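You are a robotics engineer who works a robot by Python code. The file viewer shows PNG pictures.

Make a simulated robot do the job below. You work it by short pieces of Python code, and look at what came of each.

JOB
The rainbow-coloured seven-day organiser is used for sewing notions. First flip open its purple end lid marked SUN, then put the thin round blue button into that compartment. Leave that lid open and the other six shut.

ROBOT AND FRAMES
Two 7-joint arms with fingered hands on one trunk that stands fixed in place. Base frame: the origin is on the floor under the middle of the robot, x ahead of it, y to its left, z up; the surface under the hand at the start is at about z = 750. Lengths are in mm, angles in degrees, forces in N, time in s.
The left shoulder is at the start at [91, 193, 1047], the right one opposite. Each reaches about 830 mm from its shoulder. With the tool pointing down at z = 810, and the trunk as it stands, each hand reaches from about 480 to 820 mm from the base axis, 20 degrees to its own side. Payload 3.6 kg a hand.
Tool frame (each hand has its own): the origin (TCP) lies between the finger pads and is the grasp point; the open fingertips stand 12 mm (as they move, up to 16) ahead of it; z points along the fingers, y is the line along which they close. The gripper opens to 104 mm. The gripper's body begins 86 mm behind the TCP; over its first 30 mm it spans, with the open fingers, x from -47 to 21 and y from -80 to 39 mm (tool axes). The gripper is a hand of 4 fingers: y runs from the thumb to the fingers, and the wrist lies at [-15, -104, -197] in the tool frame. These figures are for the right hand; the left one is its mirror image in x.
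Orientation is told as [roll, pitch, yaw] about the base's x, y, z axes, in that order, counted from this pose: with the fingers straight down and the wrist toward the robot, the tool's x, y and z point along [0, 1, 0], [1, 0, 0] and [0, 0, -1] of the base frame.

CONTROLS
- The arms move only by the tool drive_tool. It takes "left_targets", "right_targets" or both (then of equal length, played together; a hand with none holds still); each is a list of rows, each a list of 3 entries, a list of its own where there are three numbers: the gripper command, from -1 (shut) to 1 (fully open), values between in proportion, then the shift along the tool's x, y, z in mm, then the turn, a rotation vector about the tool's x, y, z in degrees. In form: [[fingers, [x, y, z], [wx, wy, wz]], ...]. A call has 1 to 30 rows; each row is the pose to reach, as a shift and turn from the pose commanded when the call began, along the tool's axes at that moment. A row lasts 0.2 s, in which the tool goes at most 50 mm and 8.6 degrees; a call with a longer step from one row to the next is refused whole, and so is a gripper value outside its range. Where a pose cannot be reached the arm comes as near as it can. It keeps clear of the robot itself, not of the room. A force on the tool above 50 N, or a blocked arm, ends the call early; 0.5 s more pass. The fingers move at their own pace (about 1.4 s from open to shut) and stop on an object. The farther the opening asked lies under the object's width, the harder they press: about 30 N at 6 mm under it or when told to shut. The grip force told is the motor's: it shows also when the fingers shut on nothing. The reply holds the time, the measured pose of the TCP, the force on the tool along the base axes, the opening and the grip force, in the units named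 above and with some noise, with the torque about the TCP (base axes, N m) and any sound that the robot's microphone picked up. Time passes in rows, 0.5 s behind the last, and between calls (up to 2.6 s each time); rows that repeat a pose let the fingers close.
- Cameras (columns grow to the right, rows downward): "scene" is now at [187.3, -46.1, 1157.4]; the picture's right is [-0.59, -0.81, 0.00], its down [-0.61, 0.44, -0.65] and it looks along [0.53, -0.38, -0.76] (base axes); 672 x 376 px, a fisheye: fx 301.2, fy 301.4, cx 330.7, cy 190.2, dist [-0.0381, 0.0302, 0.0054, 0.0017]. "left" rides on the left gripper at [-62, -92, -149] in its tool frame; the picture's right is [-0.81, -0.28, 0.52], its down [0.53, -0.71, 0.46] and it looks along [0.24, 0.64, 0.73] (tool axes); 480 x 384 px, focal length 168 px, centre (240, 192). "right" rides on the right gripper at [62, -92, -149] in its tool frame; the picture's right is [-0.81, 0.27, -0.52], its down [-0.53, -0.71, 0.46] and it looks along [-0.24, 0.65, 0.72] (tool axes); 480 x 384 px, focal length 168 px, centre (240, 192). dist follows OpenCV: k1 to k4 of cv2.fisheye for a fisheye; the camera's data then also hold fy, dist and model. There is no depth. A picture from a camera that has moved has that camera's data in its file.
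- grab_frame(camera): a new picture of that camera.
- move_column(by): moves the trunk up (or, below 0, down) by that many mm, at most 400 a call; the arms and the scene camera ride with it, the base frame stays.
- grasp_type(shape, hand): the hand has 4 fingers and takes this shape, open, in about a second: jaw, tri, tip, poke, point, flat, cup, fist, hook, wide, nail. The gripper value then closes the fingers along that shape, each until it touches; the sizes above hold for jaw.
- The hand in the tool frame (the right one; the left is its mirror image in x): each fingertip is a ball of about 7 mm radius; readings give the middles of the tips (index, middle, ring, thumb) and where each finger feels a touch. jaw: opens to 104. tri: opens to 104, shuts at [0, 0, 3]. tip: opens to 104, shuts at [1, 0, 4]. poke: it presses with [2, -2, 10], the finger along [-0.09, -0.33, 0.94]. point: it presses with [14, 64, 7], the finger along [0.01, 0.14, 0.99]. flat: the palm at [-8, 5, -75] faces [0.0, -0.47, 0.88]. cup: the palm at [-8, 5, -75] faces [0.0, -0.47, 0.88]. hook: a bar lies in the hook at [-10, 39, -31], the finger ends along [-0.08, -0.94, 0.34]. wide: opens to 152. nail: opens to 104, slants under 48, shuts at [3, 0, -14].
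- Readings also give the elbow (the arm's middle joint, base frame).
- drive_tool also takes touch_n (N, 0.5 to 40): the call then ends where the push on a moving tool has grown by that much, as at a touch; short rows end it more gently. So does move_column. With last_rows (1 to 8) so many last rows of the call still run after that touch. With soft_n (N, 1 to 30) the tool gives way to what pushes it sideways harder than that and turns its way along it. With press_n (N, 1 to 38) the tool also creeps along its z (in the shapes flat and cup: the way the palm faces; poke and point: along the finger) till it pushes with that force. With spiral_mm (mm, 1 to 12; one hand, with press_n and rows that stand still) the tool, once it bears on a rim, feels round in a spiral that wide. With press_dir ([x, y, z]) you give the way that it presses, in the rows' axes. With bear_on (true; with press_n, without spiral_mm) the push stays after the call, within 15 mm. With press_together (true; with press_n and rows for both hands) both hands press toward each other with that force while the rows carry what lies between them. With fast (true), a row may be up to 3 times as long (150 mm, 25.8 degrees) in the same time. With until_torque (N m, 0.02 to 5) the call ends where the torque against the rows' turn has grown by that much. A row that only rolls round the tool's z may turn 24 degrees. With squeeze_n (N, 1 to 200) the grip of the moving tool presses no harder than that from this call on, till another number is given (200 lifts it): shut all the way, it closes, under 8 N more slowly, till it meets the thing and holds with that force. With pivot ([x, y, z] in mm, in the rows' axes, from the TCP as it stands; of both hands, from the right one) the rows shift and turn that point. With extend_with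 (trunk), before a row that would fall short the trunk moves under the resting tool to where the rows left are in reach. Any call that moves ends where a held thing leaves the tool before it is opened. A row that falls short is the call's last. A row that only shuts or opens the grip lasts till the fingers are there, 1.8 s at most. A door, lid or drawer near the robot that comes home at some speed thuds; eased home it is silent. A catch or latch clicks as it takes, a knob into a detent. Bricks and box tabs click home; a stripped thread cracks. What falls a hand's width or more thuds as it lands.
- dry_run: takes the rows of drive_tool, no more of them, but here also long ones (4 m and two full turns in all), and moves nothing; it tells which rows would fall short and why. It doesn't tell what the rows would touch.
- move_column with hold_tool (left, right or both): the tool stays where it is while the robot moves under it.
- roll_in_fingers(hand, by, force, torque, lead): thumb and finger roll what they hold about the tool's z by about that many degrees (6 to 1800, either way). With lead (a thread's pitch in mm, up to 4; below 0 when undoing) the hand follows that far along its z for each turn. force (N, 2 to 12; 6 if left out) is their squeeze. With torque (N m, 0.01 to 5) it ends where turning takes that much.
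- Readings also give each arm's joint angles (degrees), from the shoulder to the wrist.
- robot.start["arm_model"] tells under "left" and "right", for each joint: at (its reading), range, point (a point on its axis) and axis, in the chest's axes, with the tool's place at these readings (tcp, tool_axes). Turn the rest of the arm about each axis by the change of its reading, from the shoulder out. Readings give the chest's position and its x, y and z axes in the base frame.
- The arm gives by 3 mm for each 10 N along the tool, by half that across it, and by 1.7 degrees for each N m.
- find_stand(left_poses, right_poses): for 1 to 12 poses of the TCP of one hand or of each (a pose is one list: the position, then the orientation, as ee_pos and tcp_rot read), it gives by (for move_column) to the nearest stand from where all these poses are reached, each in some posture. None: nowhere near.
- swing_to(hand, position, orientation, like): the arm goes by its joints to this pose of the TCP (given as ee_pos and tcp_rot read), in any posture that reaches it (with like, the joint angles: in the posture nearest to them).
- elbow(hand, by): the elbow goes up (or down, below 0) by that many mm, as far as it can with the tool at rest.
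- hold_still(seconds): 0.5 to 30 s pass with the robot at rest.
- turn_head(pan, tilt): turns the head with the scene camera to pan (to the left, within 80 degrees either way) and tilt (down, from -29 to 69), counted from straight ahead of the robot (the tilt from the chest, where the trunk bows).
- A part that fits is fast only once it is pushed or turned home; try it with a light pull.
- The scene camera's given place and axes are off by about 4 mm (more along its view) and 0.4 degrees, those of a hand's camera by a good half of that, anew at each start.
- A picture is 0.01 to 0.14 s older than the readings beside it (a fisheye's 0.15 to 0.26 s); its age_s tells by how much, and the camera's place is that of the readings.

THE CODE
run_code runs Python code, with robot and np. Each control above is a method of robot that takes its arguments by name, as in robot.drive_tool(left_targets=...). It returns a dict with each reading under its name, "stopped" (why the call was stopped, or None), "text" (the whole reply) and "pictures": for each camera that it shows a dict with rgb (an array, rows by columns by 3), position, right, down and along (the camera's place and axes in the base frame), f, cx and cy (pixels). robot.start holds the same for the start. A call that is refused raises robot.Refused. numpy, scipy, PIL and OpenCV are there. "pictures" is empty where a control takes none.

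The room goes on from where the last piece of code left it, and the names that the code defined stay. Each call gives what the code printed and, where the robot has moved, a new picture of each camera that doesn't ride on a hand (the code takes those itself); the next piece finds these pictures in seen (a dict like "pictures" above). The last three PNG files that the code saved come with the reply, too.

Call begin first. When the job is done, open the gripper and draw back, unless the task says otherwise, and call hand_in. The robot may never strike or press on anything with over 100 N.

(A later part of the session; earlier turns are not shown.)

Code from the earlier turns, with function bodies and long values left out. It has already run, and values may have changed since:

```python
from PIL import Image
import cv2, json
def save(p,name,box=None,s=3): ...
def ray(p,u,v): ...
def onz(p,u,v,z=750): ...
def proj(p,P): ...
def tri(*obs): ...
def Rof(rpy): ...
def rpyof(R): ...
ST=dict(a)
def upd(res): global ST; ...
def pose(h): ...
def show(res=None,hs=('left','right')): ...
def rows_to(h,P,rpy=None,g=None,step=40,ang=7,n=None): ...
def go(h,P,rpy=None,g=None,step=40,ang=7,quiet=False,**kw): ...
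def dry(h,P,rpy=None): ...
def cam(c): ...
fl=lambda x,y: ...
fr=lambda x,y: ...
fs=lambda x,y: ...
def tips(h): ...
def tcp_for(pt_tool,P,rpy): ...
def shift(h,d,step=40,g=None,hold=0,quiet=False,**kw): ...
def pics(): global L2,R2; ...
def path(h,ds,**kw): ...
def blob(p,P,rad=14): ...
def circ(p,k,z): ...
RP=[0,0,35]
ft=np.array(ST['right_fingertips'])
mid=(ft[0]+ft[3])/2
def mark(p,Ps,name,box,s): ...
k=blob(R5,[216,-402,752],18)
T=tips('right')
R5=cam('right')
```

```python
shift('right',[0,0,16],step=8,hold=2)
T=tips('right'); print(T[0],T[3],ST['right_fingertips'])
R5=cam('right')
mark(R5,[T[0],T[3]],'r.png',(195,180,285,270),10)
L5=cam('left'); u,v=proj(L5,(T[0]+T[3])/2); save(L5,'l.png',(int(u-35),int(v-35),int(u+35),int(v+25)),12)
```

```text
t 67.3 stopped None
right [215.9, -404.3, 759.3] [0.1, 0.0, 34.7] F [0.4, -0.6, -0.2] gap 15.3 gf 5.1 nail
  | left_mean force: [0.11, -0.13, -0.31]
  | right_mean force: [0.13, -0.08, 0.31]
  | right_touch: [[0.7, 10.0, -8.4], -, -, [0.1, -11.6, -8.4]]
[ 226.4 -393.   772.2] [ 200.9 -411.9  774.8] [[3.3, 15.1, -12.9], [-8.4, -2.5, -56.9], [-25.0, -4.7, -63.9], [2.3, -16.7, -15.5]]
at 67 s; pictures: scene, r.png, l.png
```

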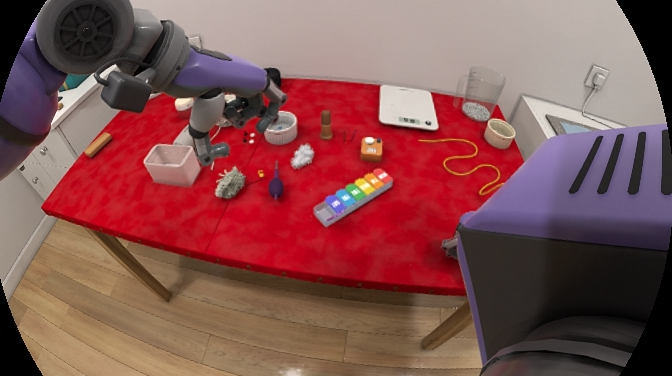

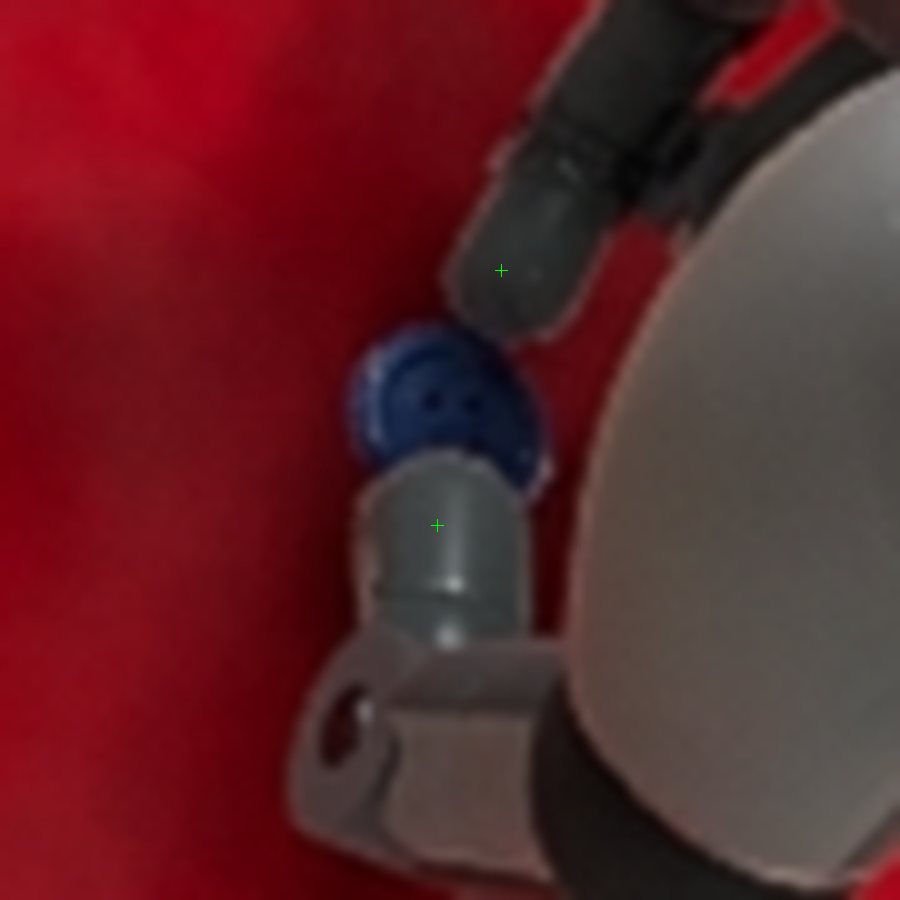

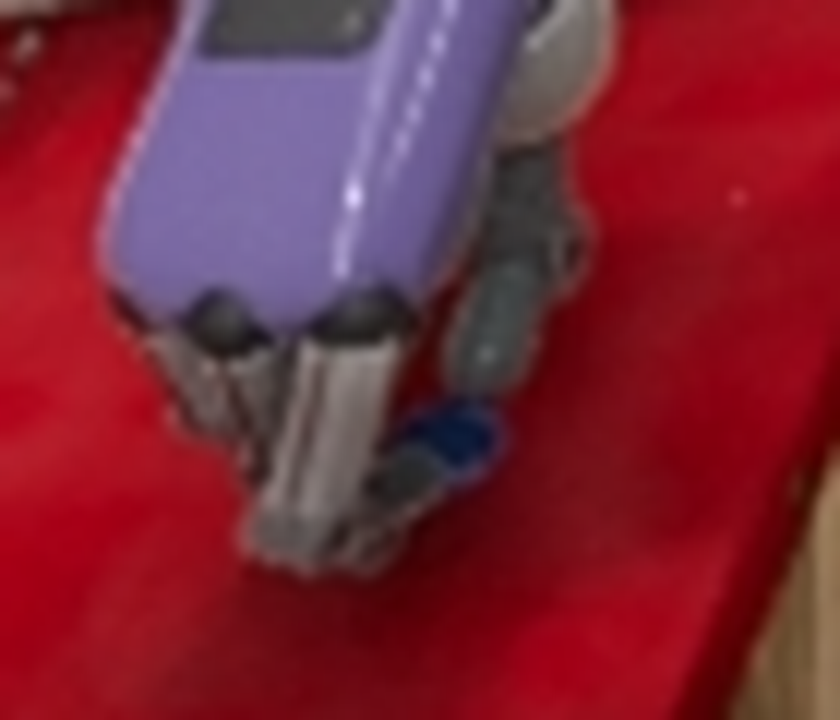

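```python
shift('right',[10,-2,32],step=8)
dry('right',[461,-258,772],[0,0,85])
go('right',[350,-370,805],[0,0,55],step=12,ang=3)
print(ST['right_elbow'])
if ST['stopped'] is None and ST['right_finger_gap']>10:
    go('right',[461,-320,805],[0,0,85],step=10,ang=3)
print(ST['right_elbow'],ST['right_joint angles'],ST['right_fingertips'])
R6=cam('right'); save(R6,'r.png',(160,150,300,290),7)
```

```text
t 68.8 stopped None
right [227.4, -405.2, 791.5] [0.1, 0.0, 34.7] F [0.3, -0.7, 0.3] gap 15.3 gf 4.7 nail
  | right_touch: [[0.7, 10.1, -8.1], -, -, [0.6, -12.1, -7.5]]
every row is in reach
right fingertips at the last pose, as now bent (base frame): [[459.0, -242.0, 786.0], [470.0, -261.0, 830.0], [485.0, -265.0, 837.0], [457.0, -274.0, 788.0]]
t 71.5 stopped None
right [350.0, -368.3, 806.6] [-0.1, -0.1, 54.9] F [0.1, 0.7, 0.1] gap 15.3 gf 5.1 nail
  | right_touch: [[0.6, 9.5, -8.4], -, -, [0.5, -12.7, -8.1]]
[25.5, -424.4, 926.2]
t 74.5 stopped None
right [459.6, -319.9, 803.8] [0.0, 0.2, 85.3] F [-0.2, -0.2, -0.1] gap 15.4 gf 4.9 nail
  | right_touch: [[-0.1, 10.1, -8.4], -, -, [1.0, -12.1, -6.1]]
[180.2, -419.7, 941.8] [52.1, 47.1, -6.5, 88.1, 84.9, -97.6, -74.6] [[2.9, 14.0, -14.1], [-8.4, -2.5, -56.9], [-25.0, -4.7, -63.9], [2.9, -16.7, -13.4]]
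at 75 s; pictures: scene, r.png
```

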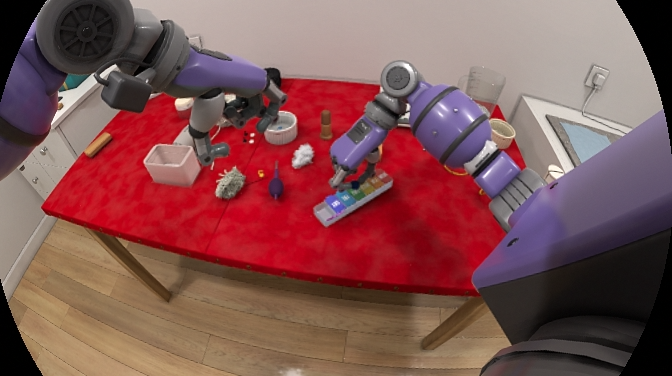

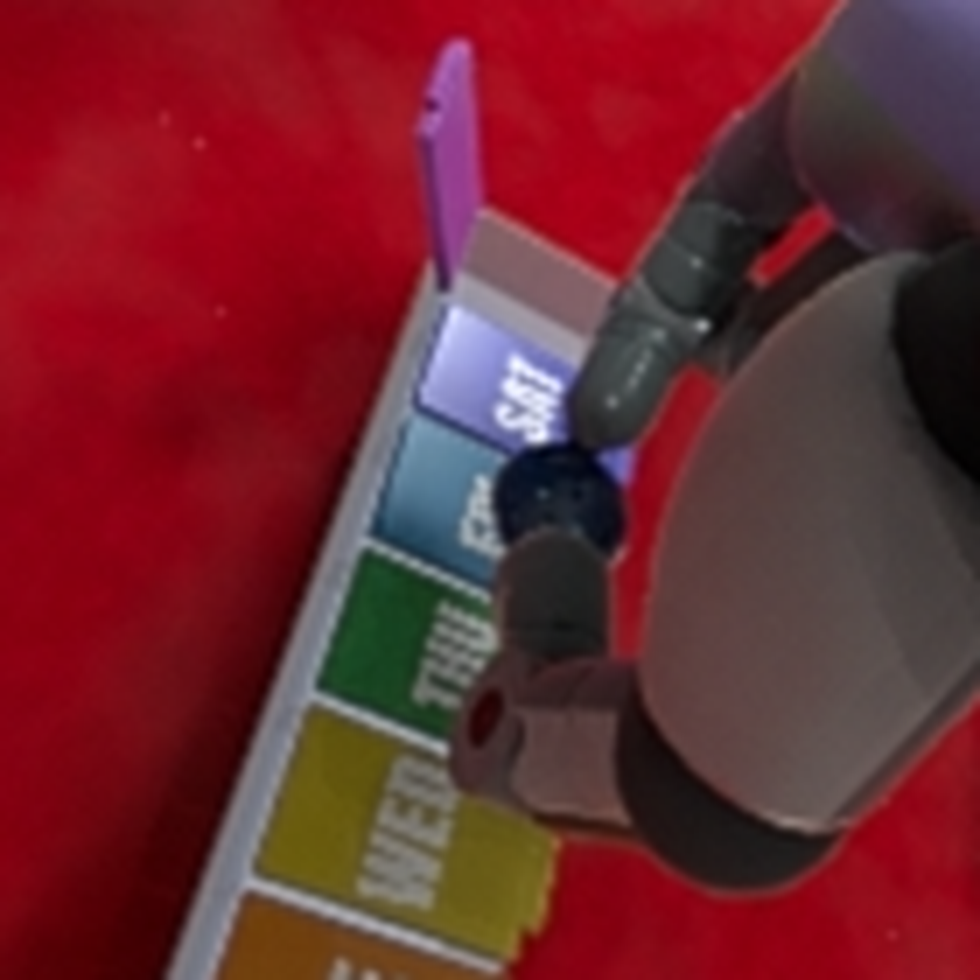

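```python
f6=lambda x,y,z:onz(R6,160+x/7,150+y/7,z)
print('outer rim',f6(482,207,774.5),f6(612,283,774.5)); print('SAT edge',f6(452,305,776),f6(570,370,776))
print('SAT/FRI h',f6(416,408,776),'WED/TUE',f6(250,885,776),f6(505,965,776))
go('left',[440,-110,920],[0,0,-60])
L6=cam('left'); save(L6,'l.png',(220,110,340,250),8)
```

```text
outer rim [ 441.  -246.4  774.5] [ 474.  -246.5  774.5]
SAT edge [ 441.4 -273.6  776. ] [ 468.8 -273.7  776. ]
SAT/FRI h [ 441.4 -297.9  776. ] WED/TUE [ 441.3 -377.8  776. ] [ 482.4 -376.5  776. ]
t 76.2 stopped None
left [441.5, -110.1, 921.9] [-0.2, 0.1, -60.2] F [-0.3, -0.6, -0.3] gap 40.0 gf 0.1 nail
  | right_touch: [[0.0, 10.4, -8.0], -, -, [1.5, -12.3, -7.1]]
at 76 s; pictures: scene, l.png
```

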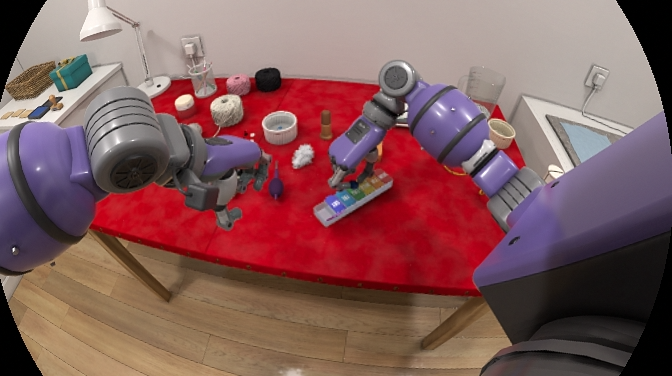

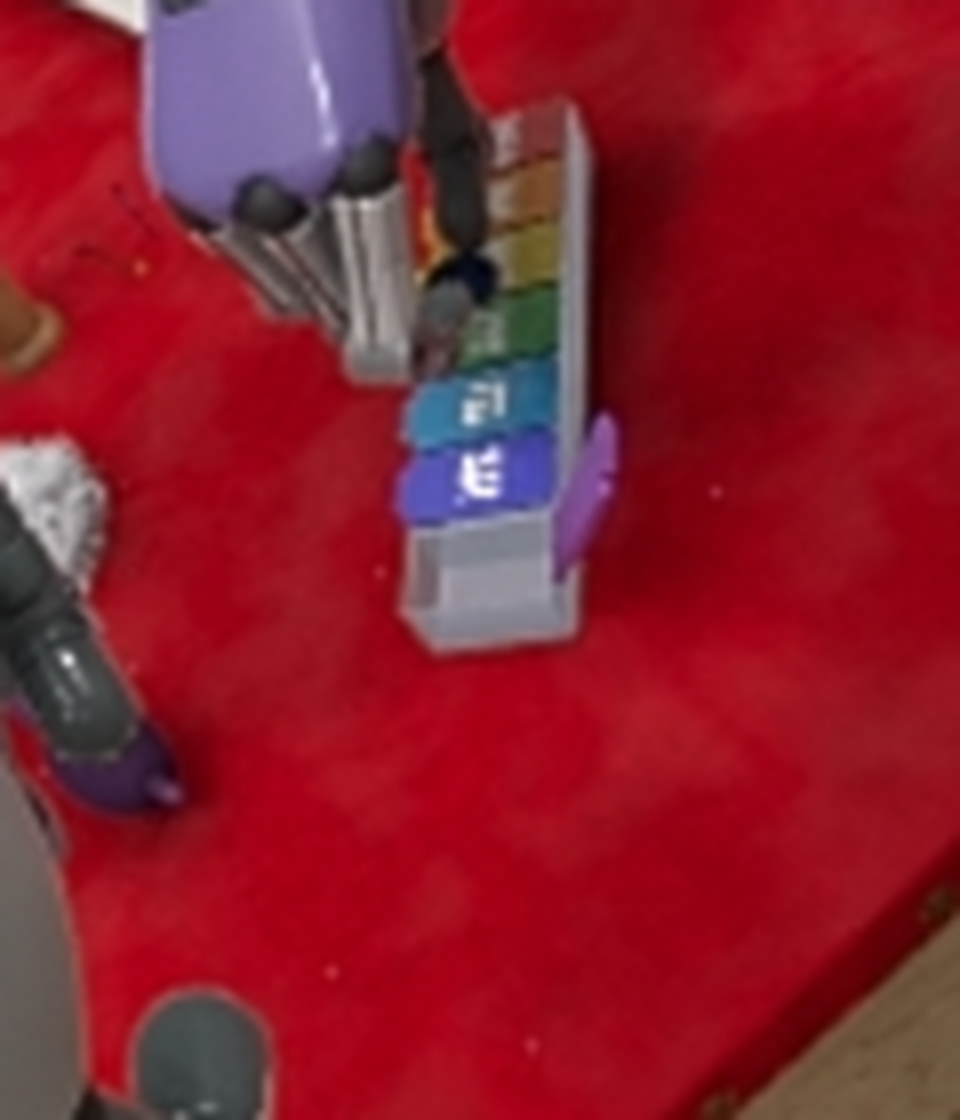

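```python
RP=[0,0,85]; bt=np.array([0.7,-1.0,-7.8])
go('right',tcp_for(bt,[462,-259.5,805],RP),RP,step=8)
go('right',tcp_for(bt,[462,-259.5,788],RP),RP,step=3,touch_n=2)
upd(robot.hold_still(seconds=0.5))
p_,R_=pose('right'); B=p_+R_@bt; print('button',B)
box=[[441,-246.5,774.5],[482,-246.5,774.5],[441,-272.5,775],[482,-272.5,775]]
R7=cam('right'); mark(R7,box+[B,[B[0],B[1],775]],'r.png',(190,175,290,275),9)
L7=cam('left'); mark(L7,box+[B,[B[0],B[1],775]],'l.png',(240,140,320,210),11)
```

```text
t 78.2 stopped None
right [463.9, -259.8, 796.6] [0.0, -0.5, 85.1] F [0.8, 0.5, -0.5] gap 15.4 gf 5.0 nail
  | right_touch: [[-0.5, 9.4, -7.3], -, -, [0.9, -11.7, -6.5]]
t 79.8 stopped None
right [462.5, -259.6, 780.9] [-0.3, 0.2, 84.8] F [-0.2, -0.1, 0.3] gap 15.4 gf 5.4 nail
  | right_touch: [[-0.1, 10.3, -8.1], -, -, [0.5, -12.1, -7.4]]
button [ 461.7 -260.3  788.8]
at 80 s; pictures: scene, r.png, l.png
```

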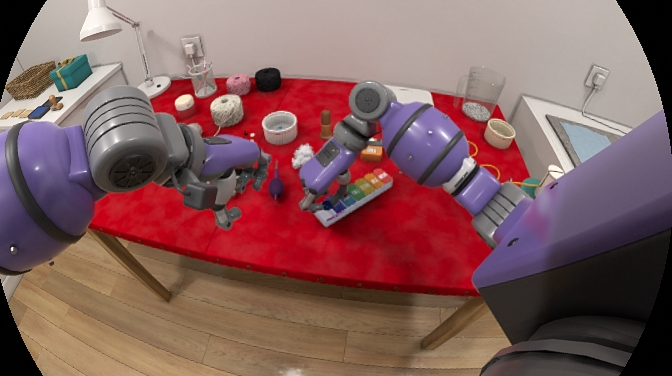

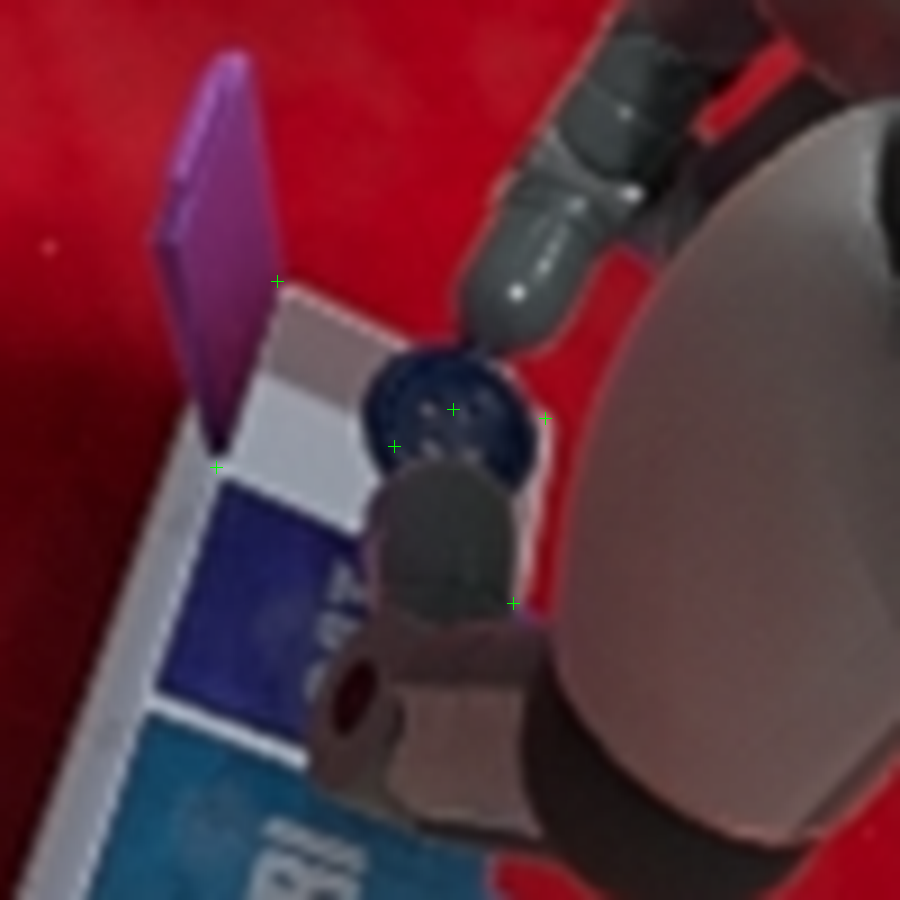

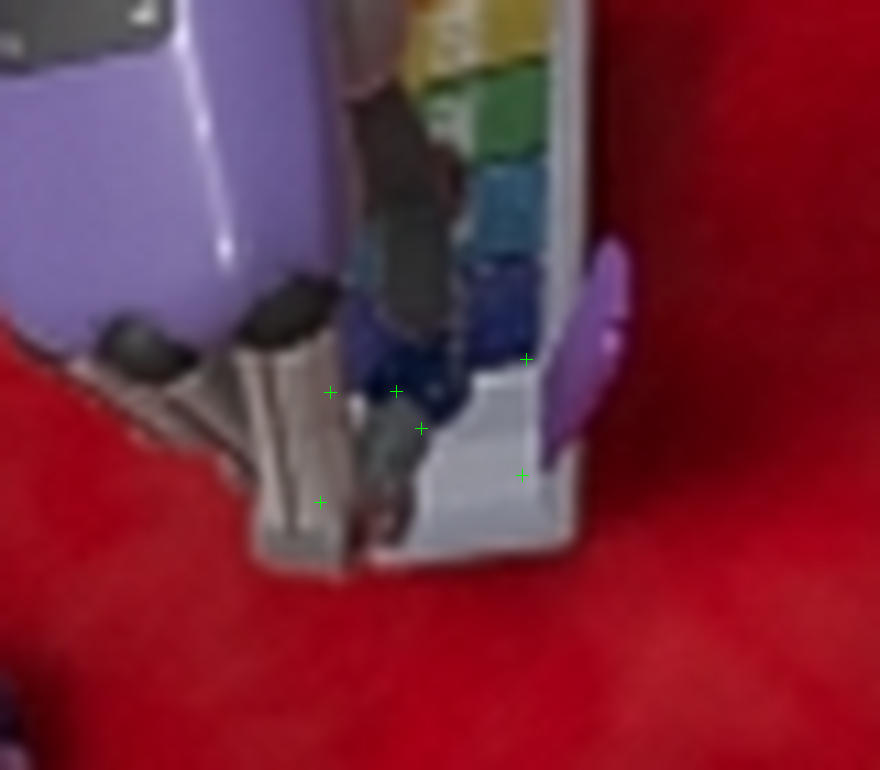

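```python
shift('right',[0,1.5,-8],step=1,touch_n=1.5)
upd(robot.hold_still(seconds=0.5)); show(hs=('right',))
p_,R_=pose('right'); B=p_+R_@bt; print('button',B)
R7=cam('right'); mark(R7,box+[B,[B[0],B[1],775]],'r.png',(190,175,290,275),9)
L7=cam('left'); save(L7,'l.png',(240,140,320,210),11)
```

```text
t 82.4 stopped None
right [462.4, -257.2, 773.1] [-0.3, 0.2, 84.8] F [-0.7, 0.7, 0.1] gap 16.2 gf 4.9 nail
  | right_touch: [[-0.5, 9.8, -7.7], -, -, [0.5, -10.6, -7.9]]
t 82.9 stopped None
right [462.3, -257.1, 773.1] [-0.3, 0.2, 84.8] F [1.0, -0.6, -1.0] gap 16.2 gf 4.8 nail
  | left_mean force: [0.16, -0.02, 0.13]
  | right_mean force: [-0.27, -0.13, 0.12]
  | right_touch: [[0.3, 10.2, -8.3], -, -, [-0.6, -10.7, -6.7]]
button [ 461.5 -258.   780.9]
at 83 s; pictures: scene, r.png, l.png
```

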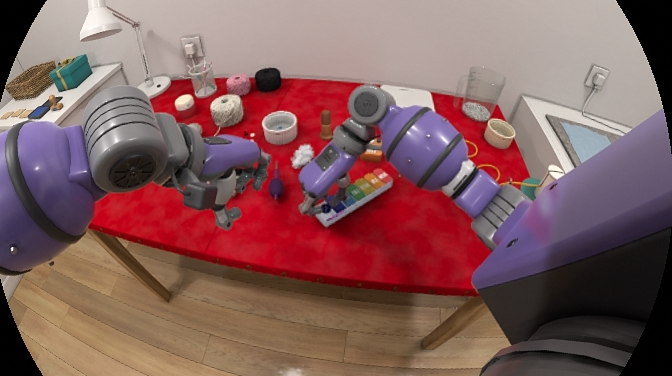

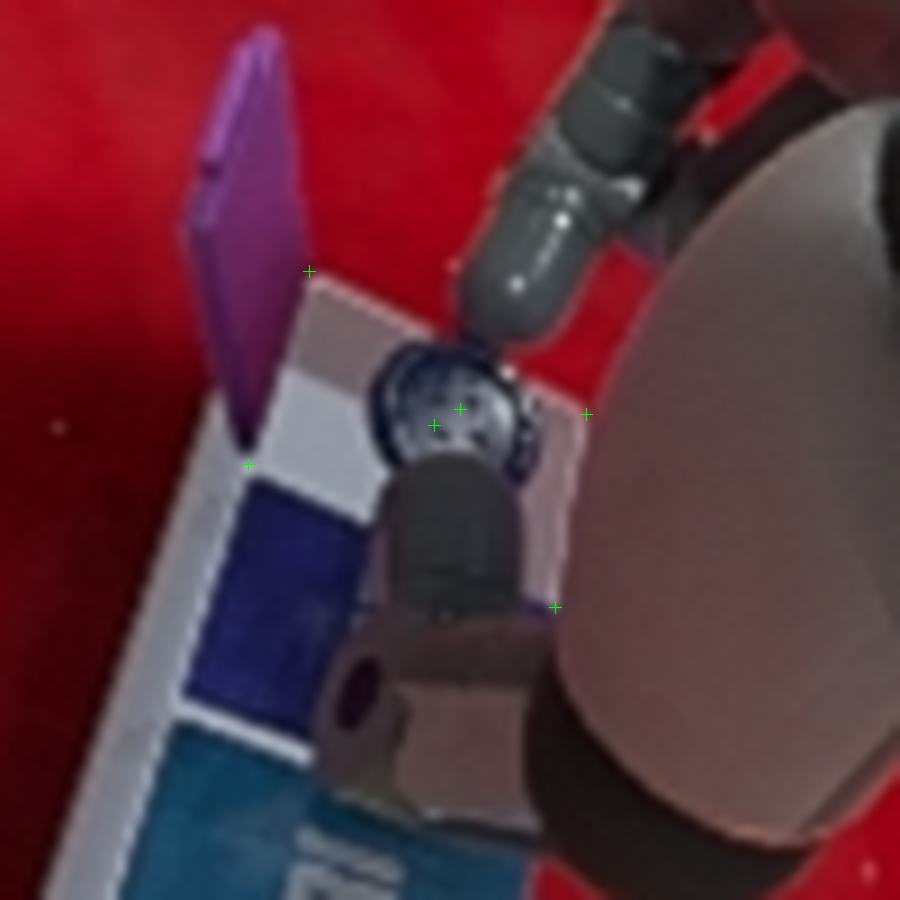

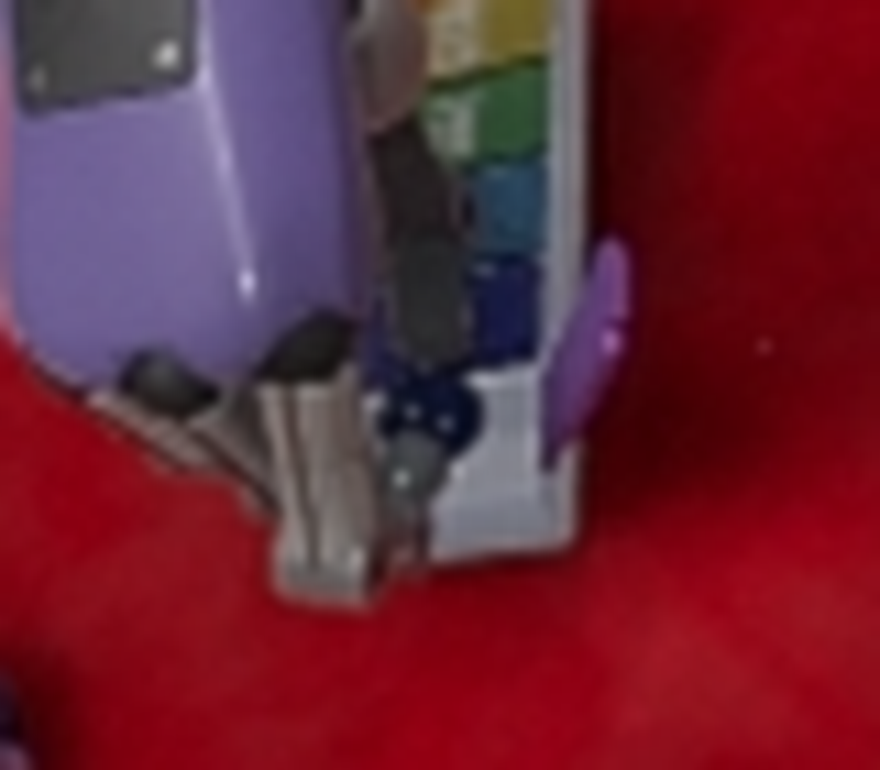

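```python
shift('right',[0,-1,-2],step=1,touch_n=1.5)
shift('right',[0,0,0],g=-0.42,hold=3)
R8=cam('right'); save(R8,'r.png',(190,175,290,275),9)
L8=cam('left'); save(L8,'l.png',(240,140,320,210),11)
```

```text
t 83.7 stopped None
right [464.6, -257.6, 771.3] [-0.2, 0.2, 84.8] F [0.4, -1.0, -0.2] gap 16.2 gf 5.3 nail
  | right_touch: [[0.6, 10.0, -8.1], -, -, [0.0, -10.6, -6.5]]
t 85.5 stopped None
right [464.6, -257.5, 771.5] [-0.3, 0.2, 84.8] F [-0.8, -0.7, -1.0] gap 29.3 gf 0.1 nail
  | left_mean force: [-0.08, -0.08, 0.02]
  | right_mean force: [-0.04, 0.18, -0.09]
at 86 s; pictures: scene, r.png, l.png
```

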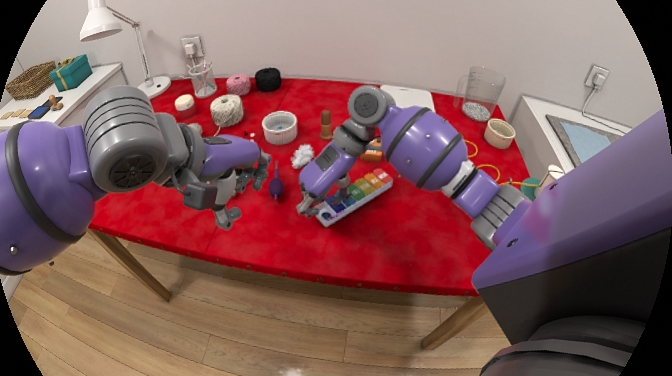

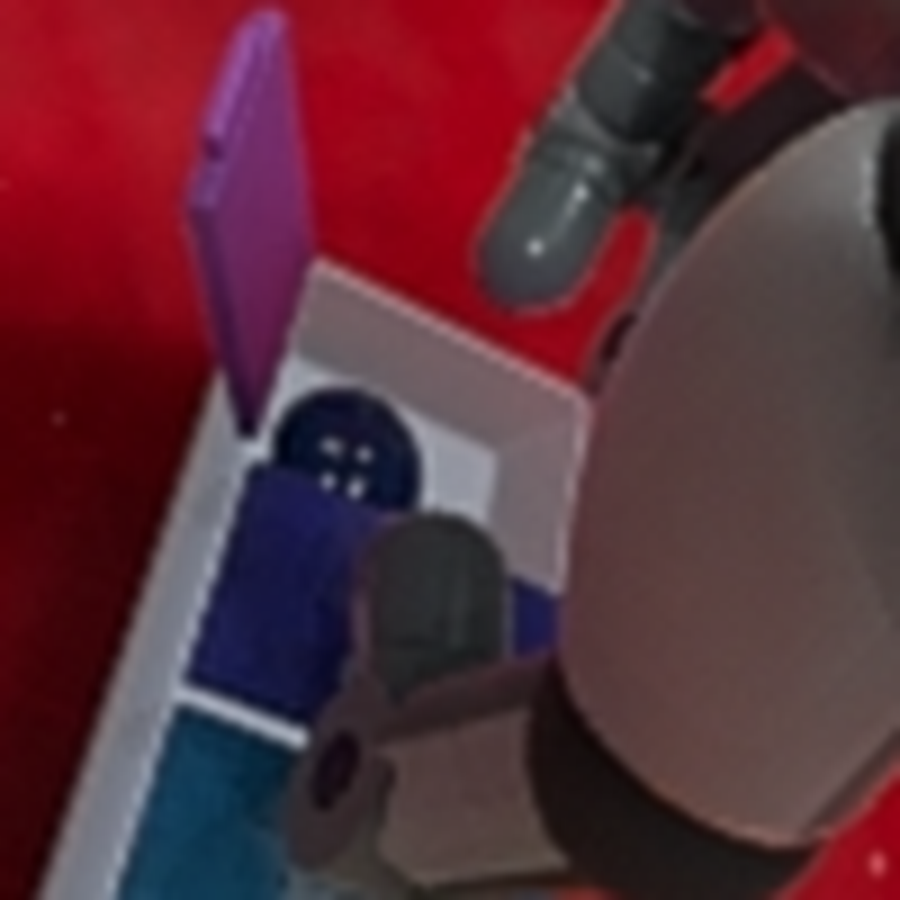

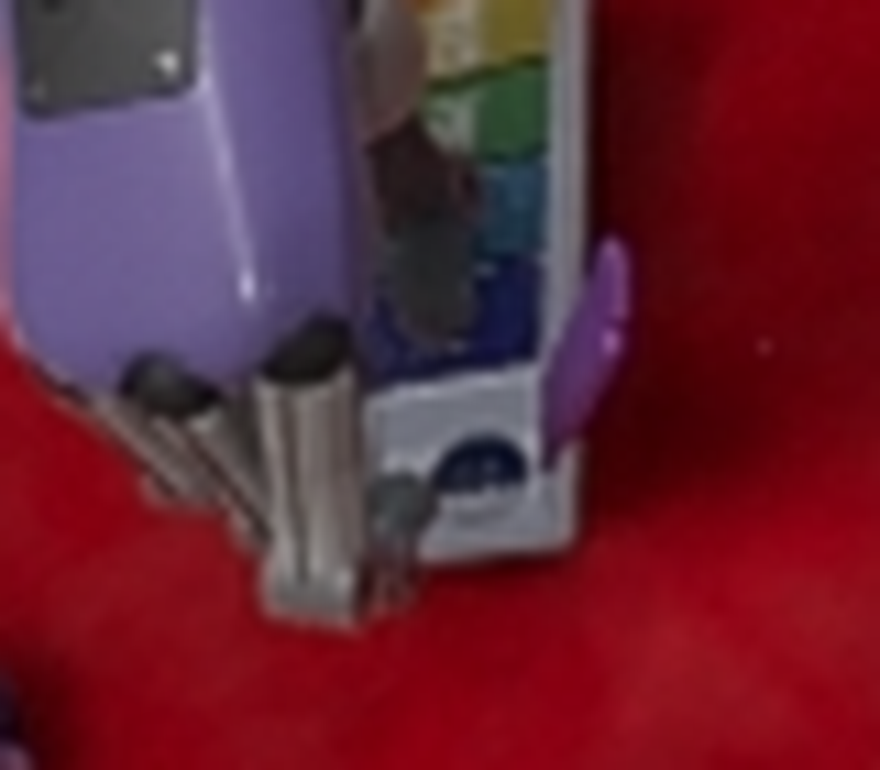

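```python
shift('right',[3,0,70],step=12)
R9=cam('right'); save(R9,'r.png',(150,180,290,330),6)
go('right',[440,-380,950],[0,0,60],g=1,step=25,squeeze_n=200)
go('left',[450,-70,980],[0,0,-45],g=1,step=25)
upd(robot.hold_still(seconds=3))
print(ST['right_elbow'])
R10=cam('right'); save(R10,'r2.png',s=2.2)
S9=cam('scene'); save(S9,'s.png',(130,60,540,260),3)
```

```text
t 87.1 stopped None
right [466.4, -259.5, 842.1] [-0.1, 0.2, 84.5] F [-0.2, 0.5, -0.4] gap 29.3 gf 0.1 nail
t 88.9 stopped None
right [440.4, -377.1, 949.8] [-0.1, -0.2, 60.5] F [0.2, 0.1, -0.9] gap 101.5 gf 0.0 nail
t 90.0 stopped None
left [450.6, -70.5, 979.9] [0.1, -0.5, -44.7] F [0.1, -0.2, 0.3] gap 98.7 gf 0.1 nail
[147.4, -469.0, 1002.7]
at 93 s; pictures: scene, r.png, r2.png, s.png
```

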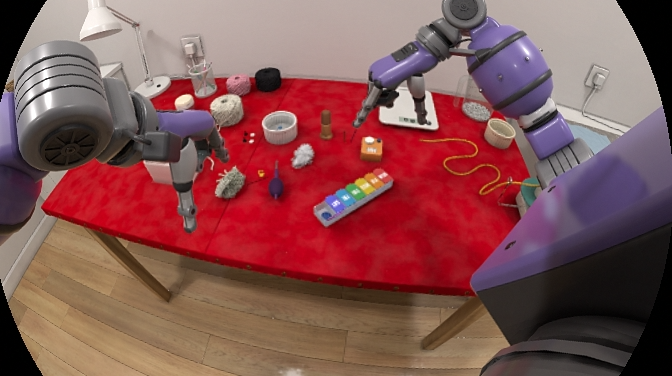

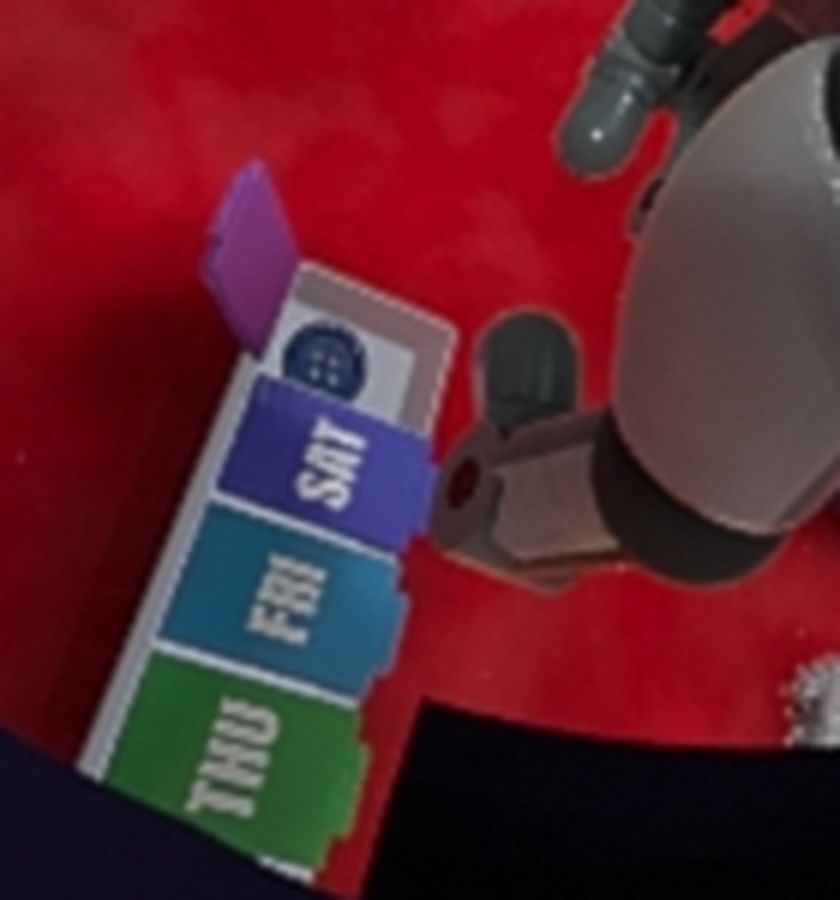

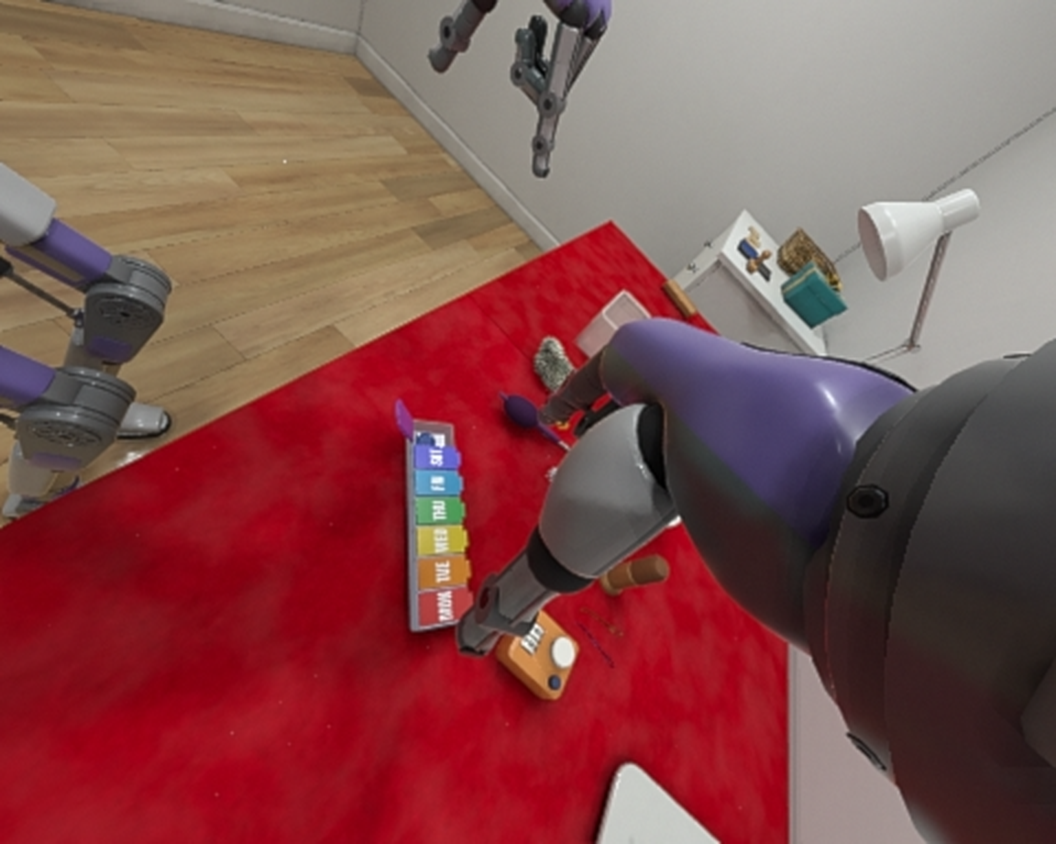

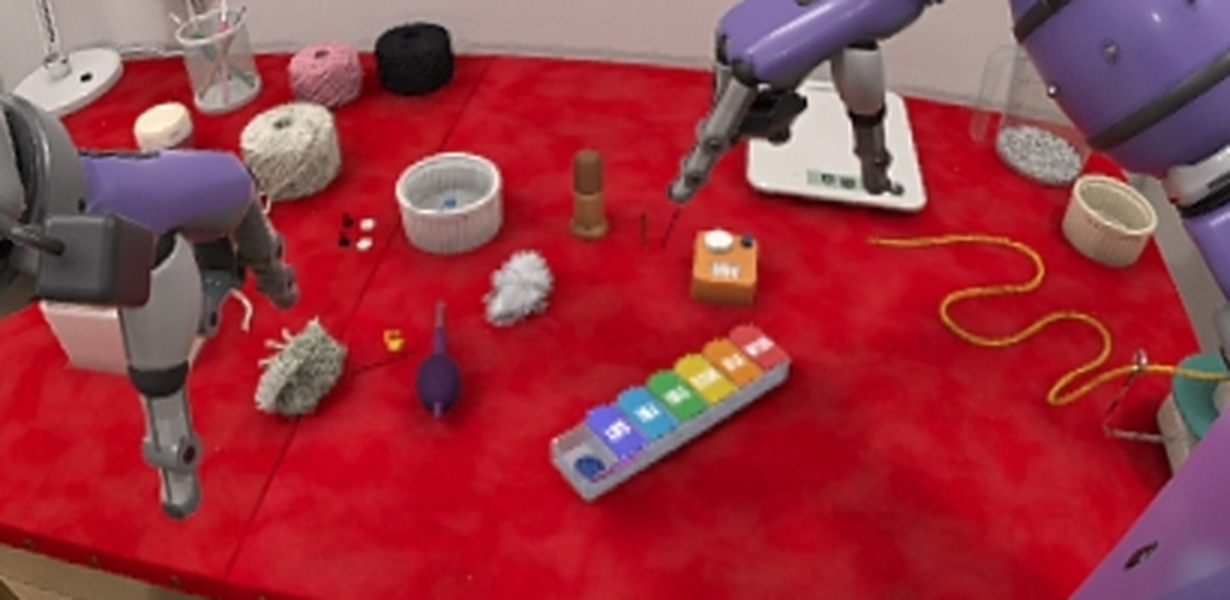

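Request:
hand_in()

```text
Handed in.
```

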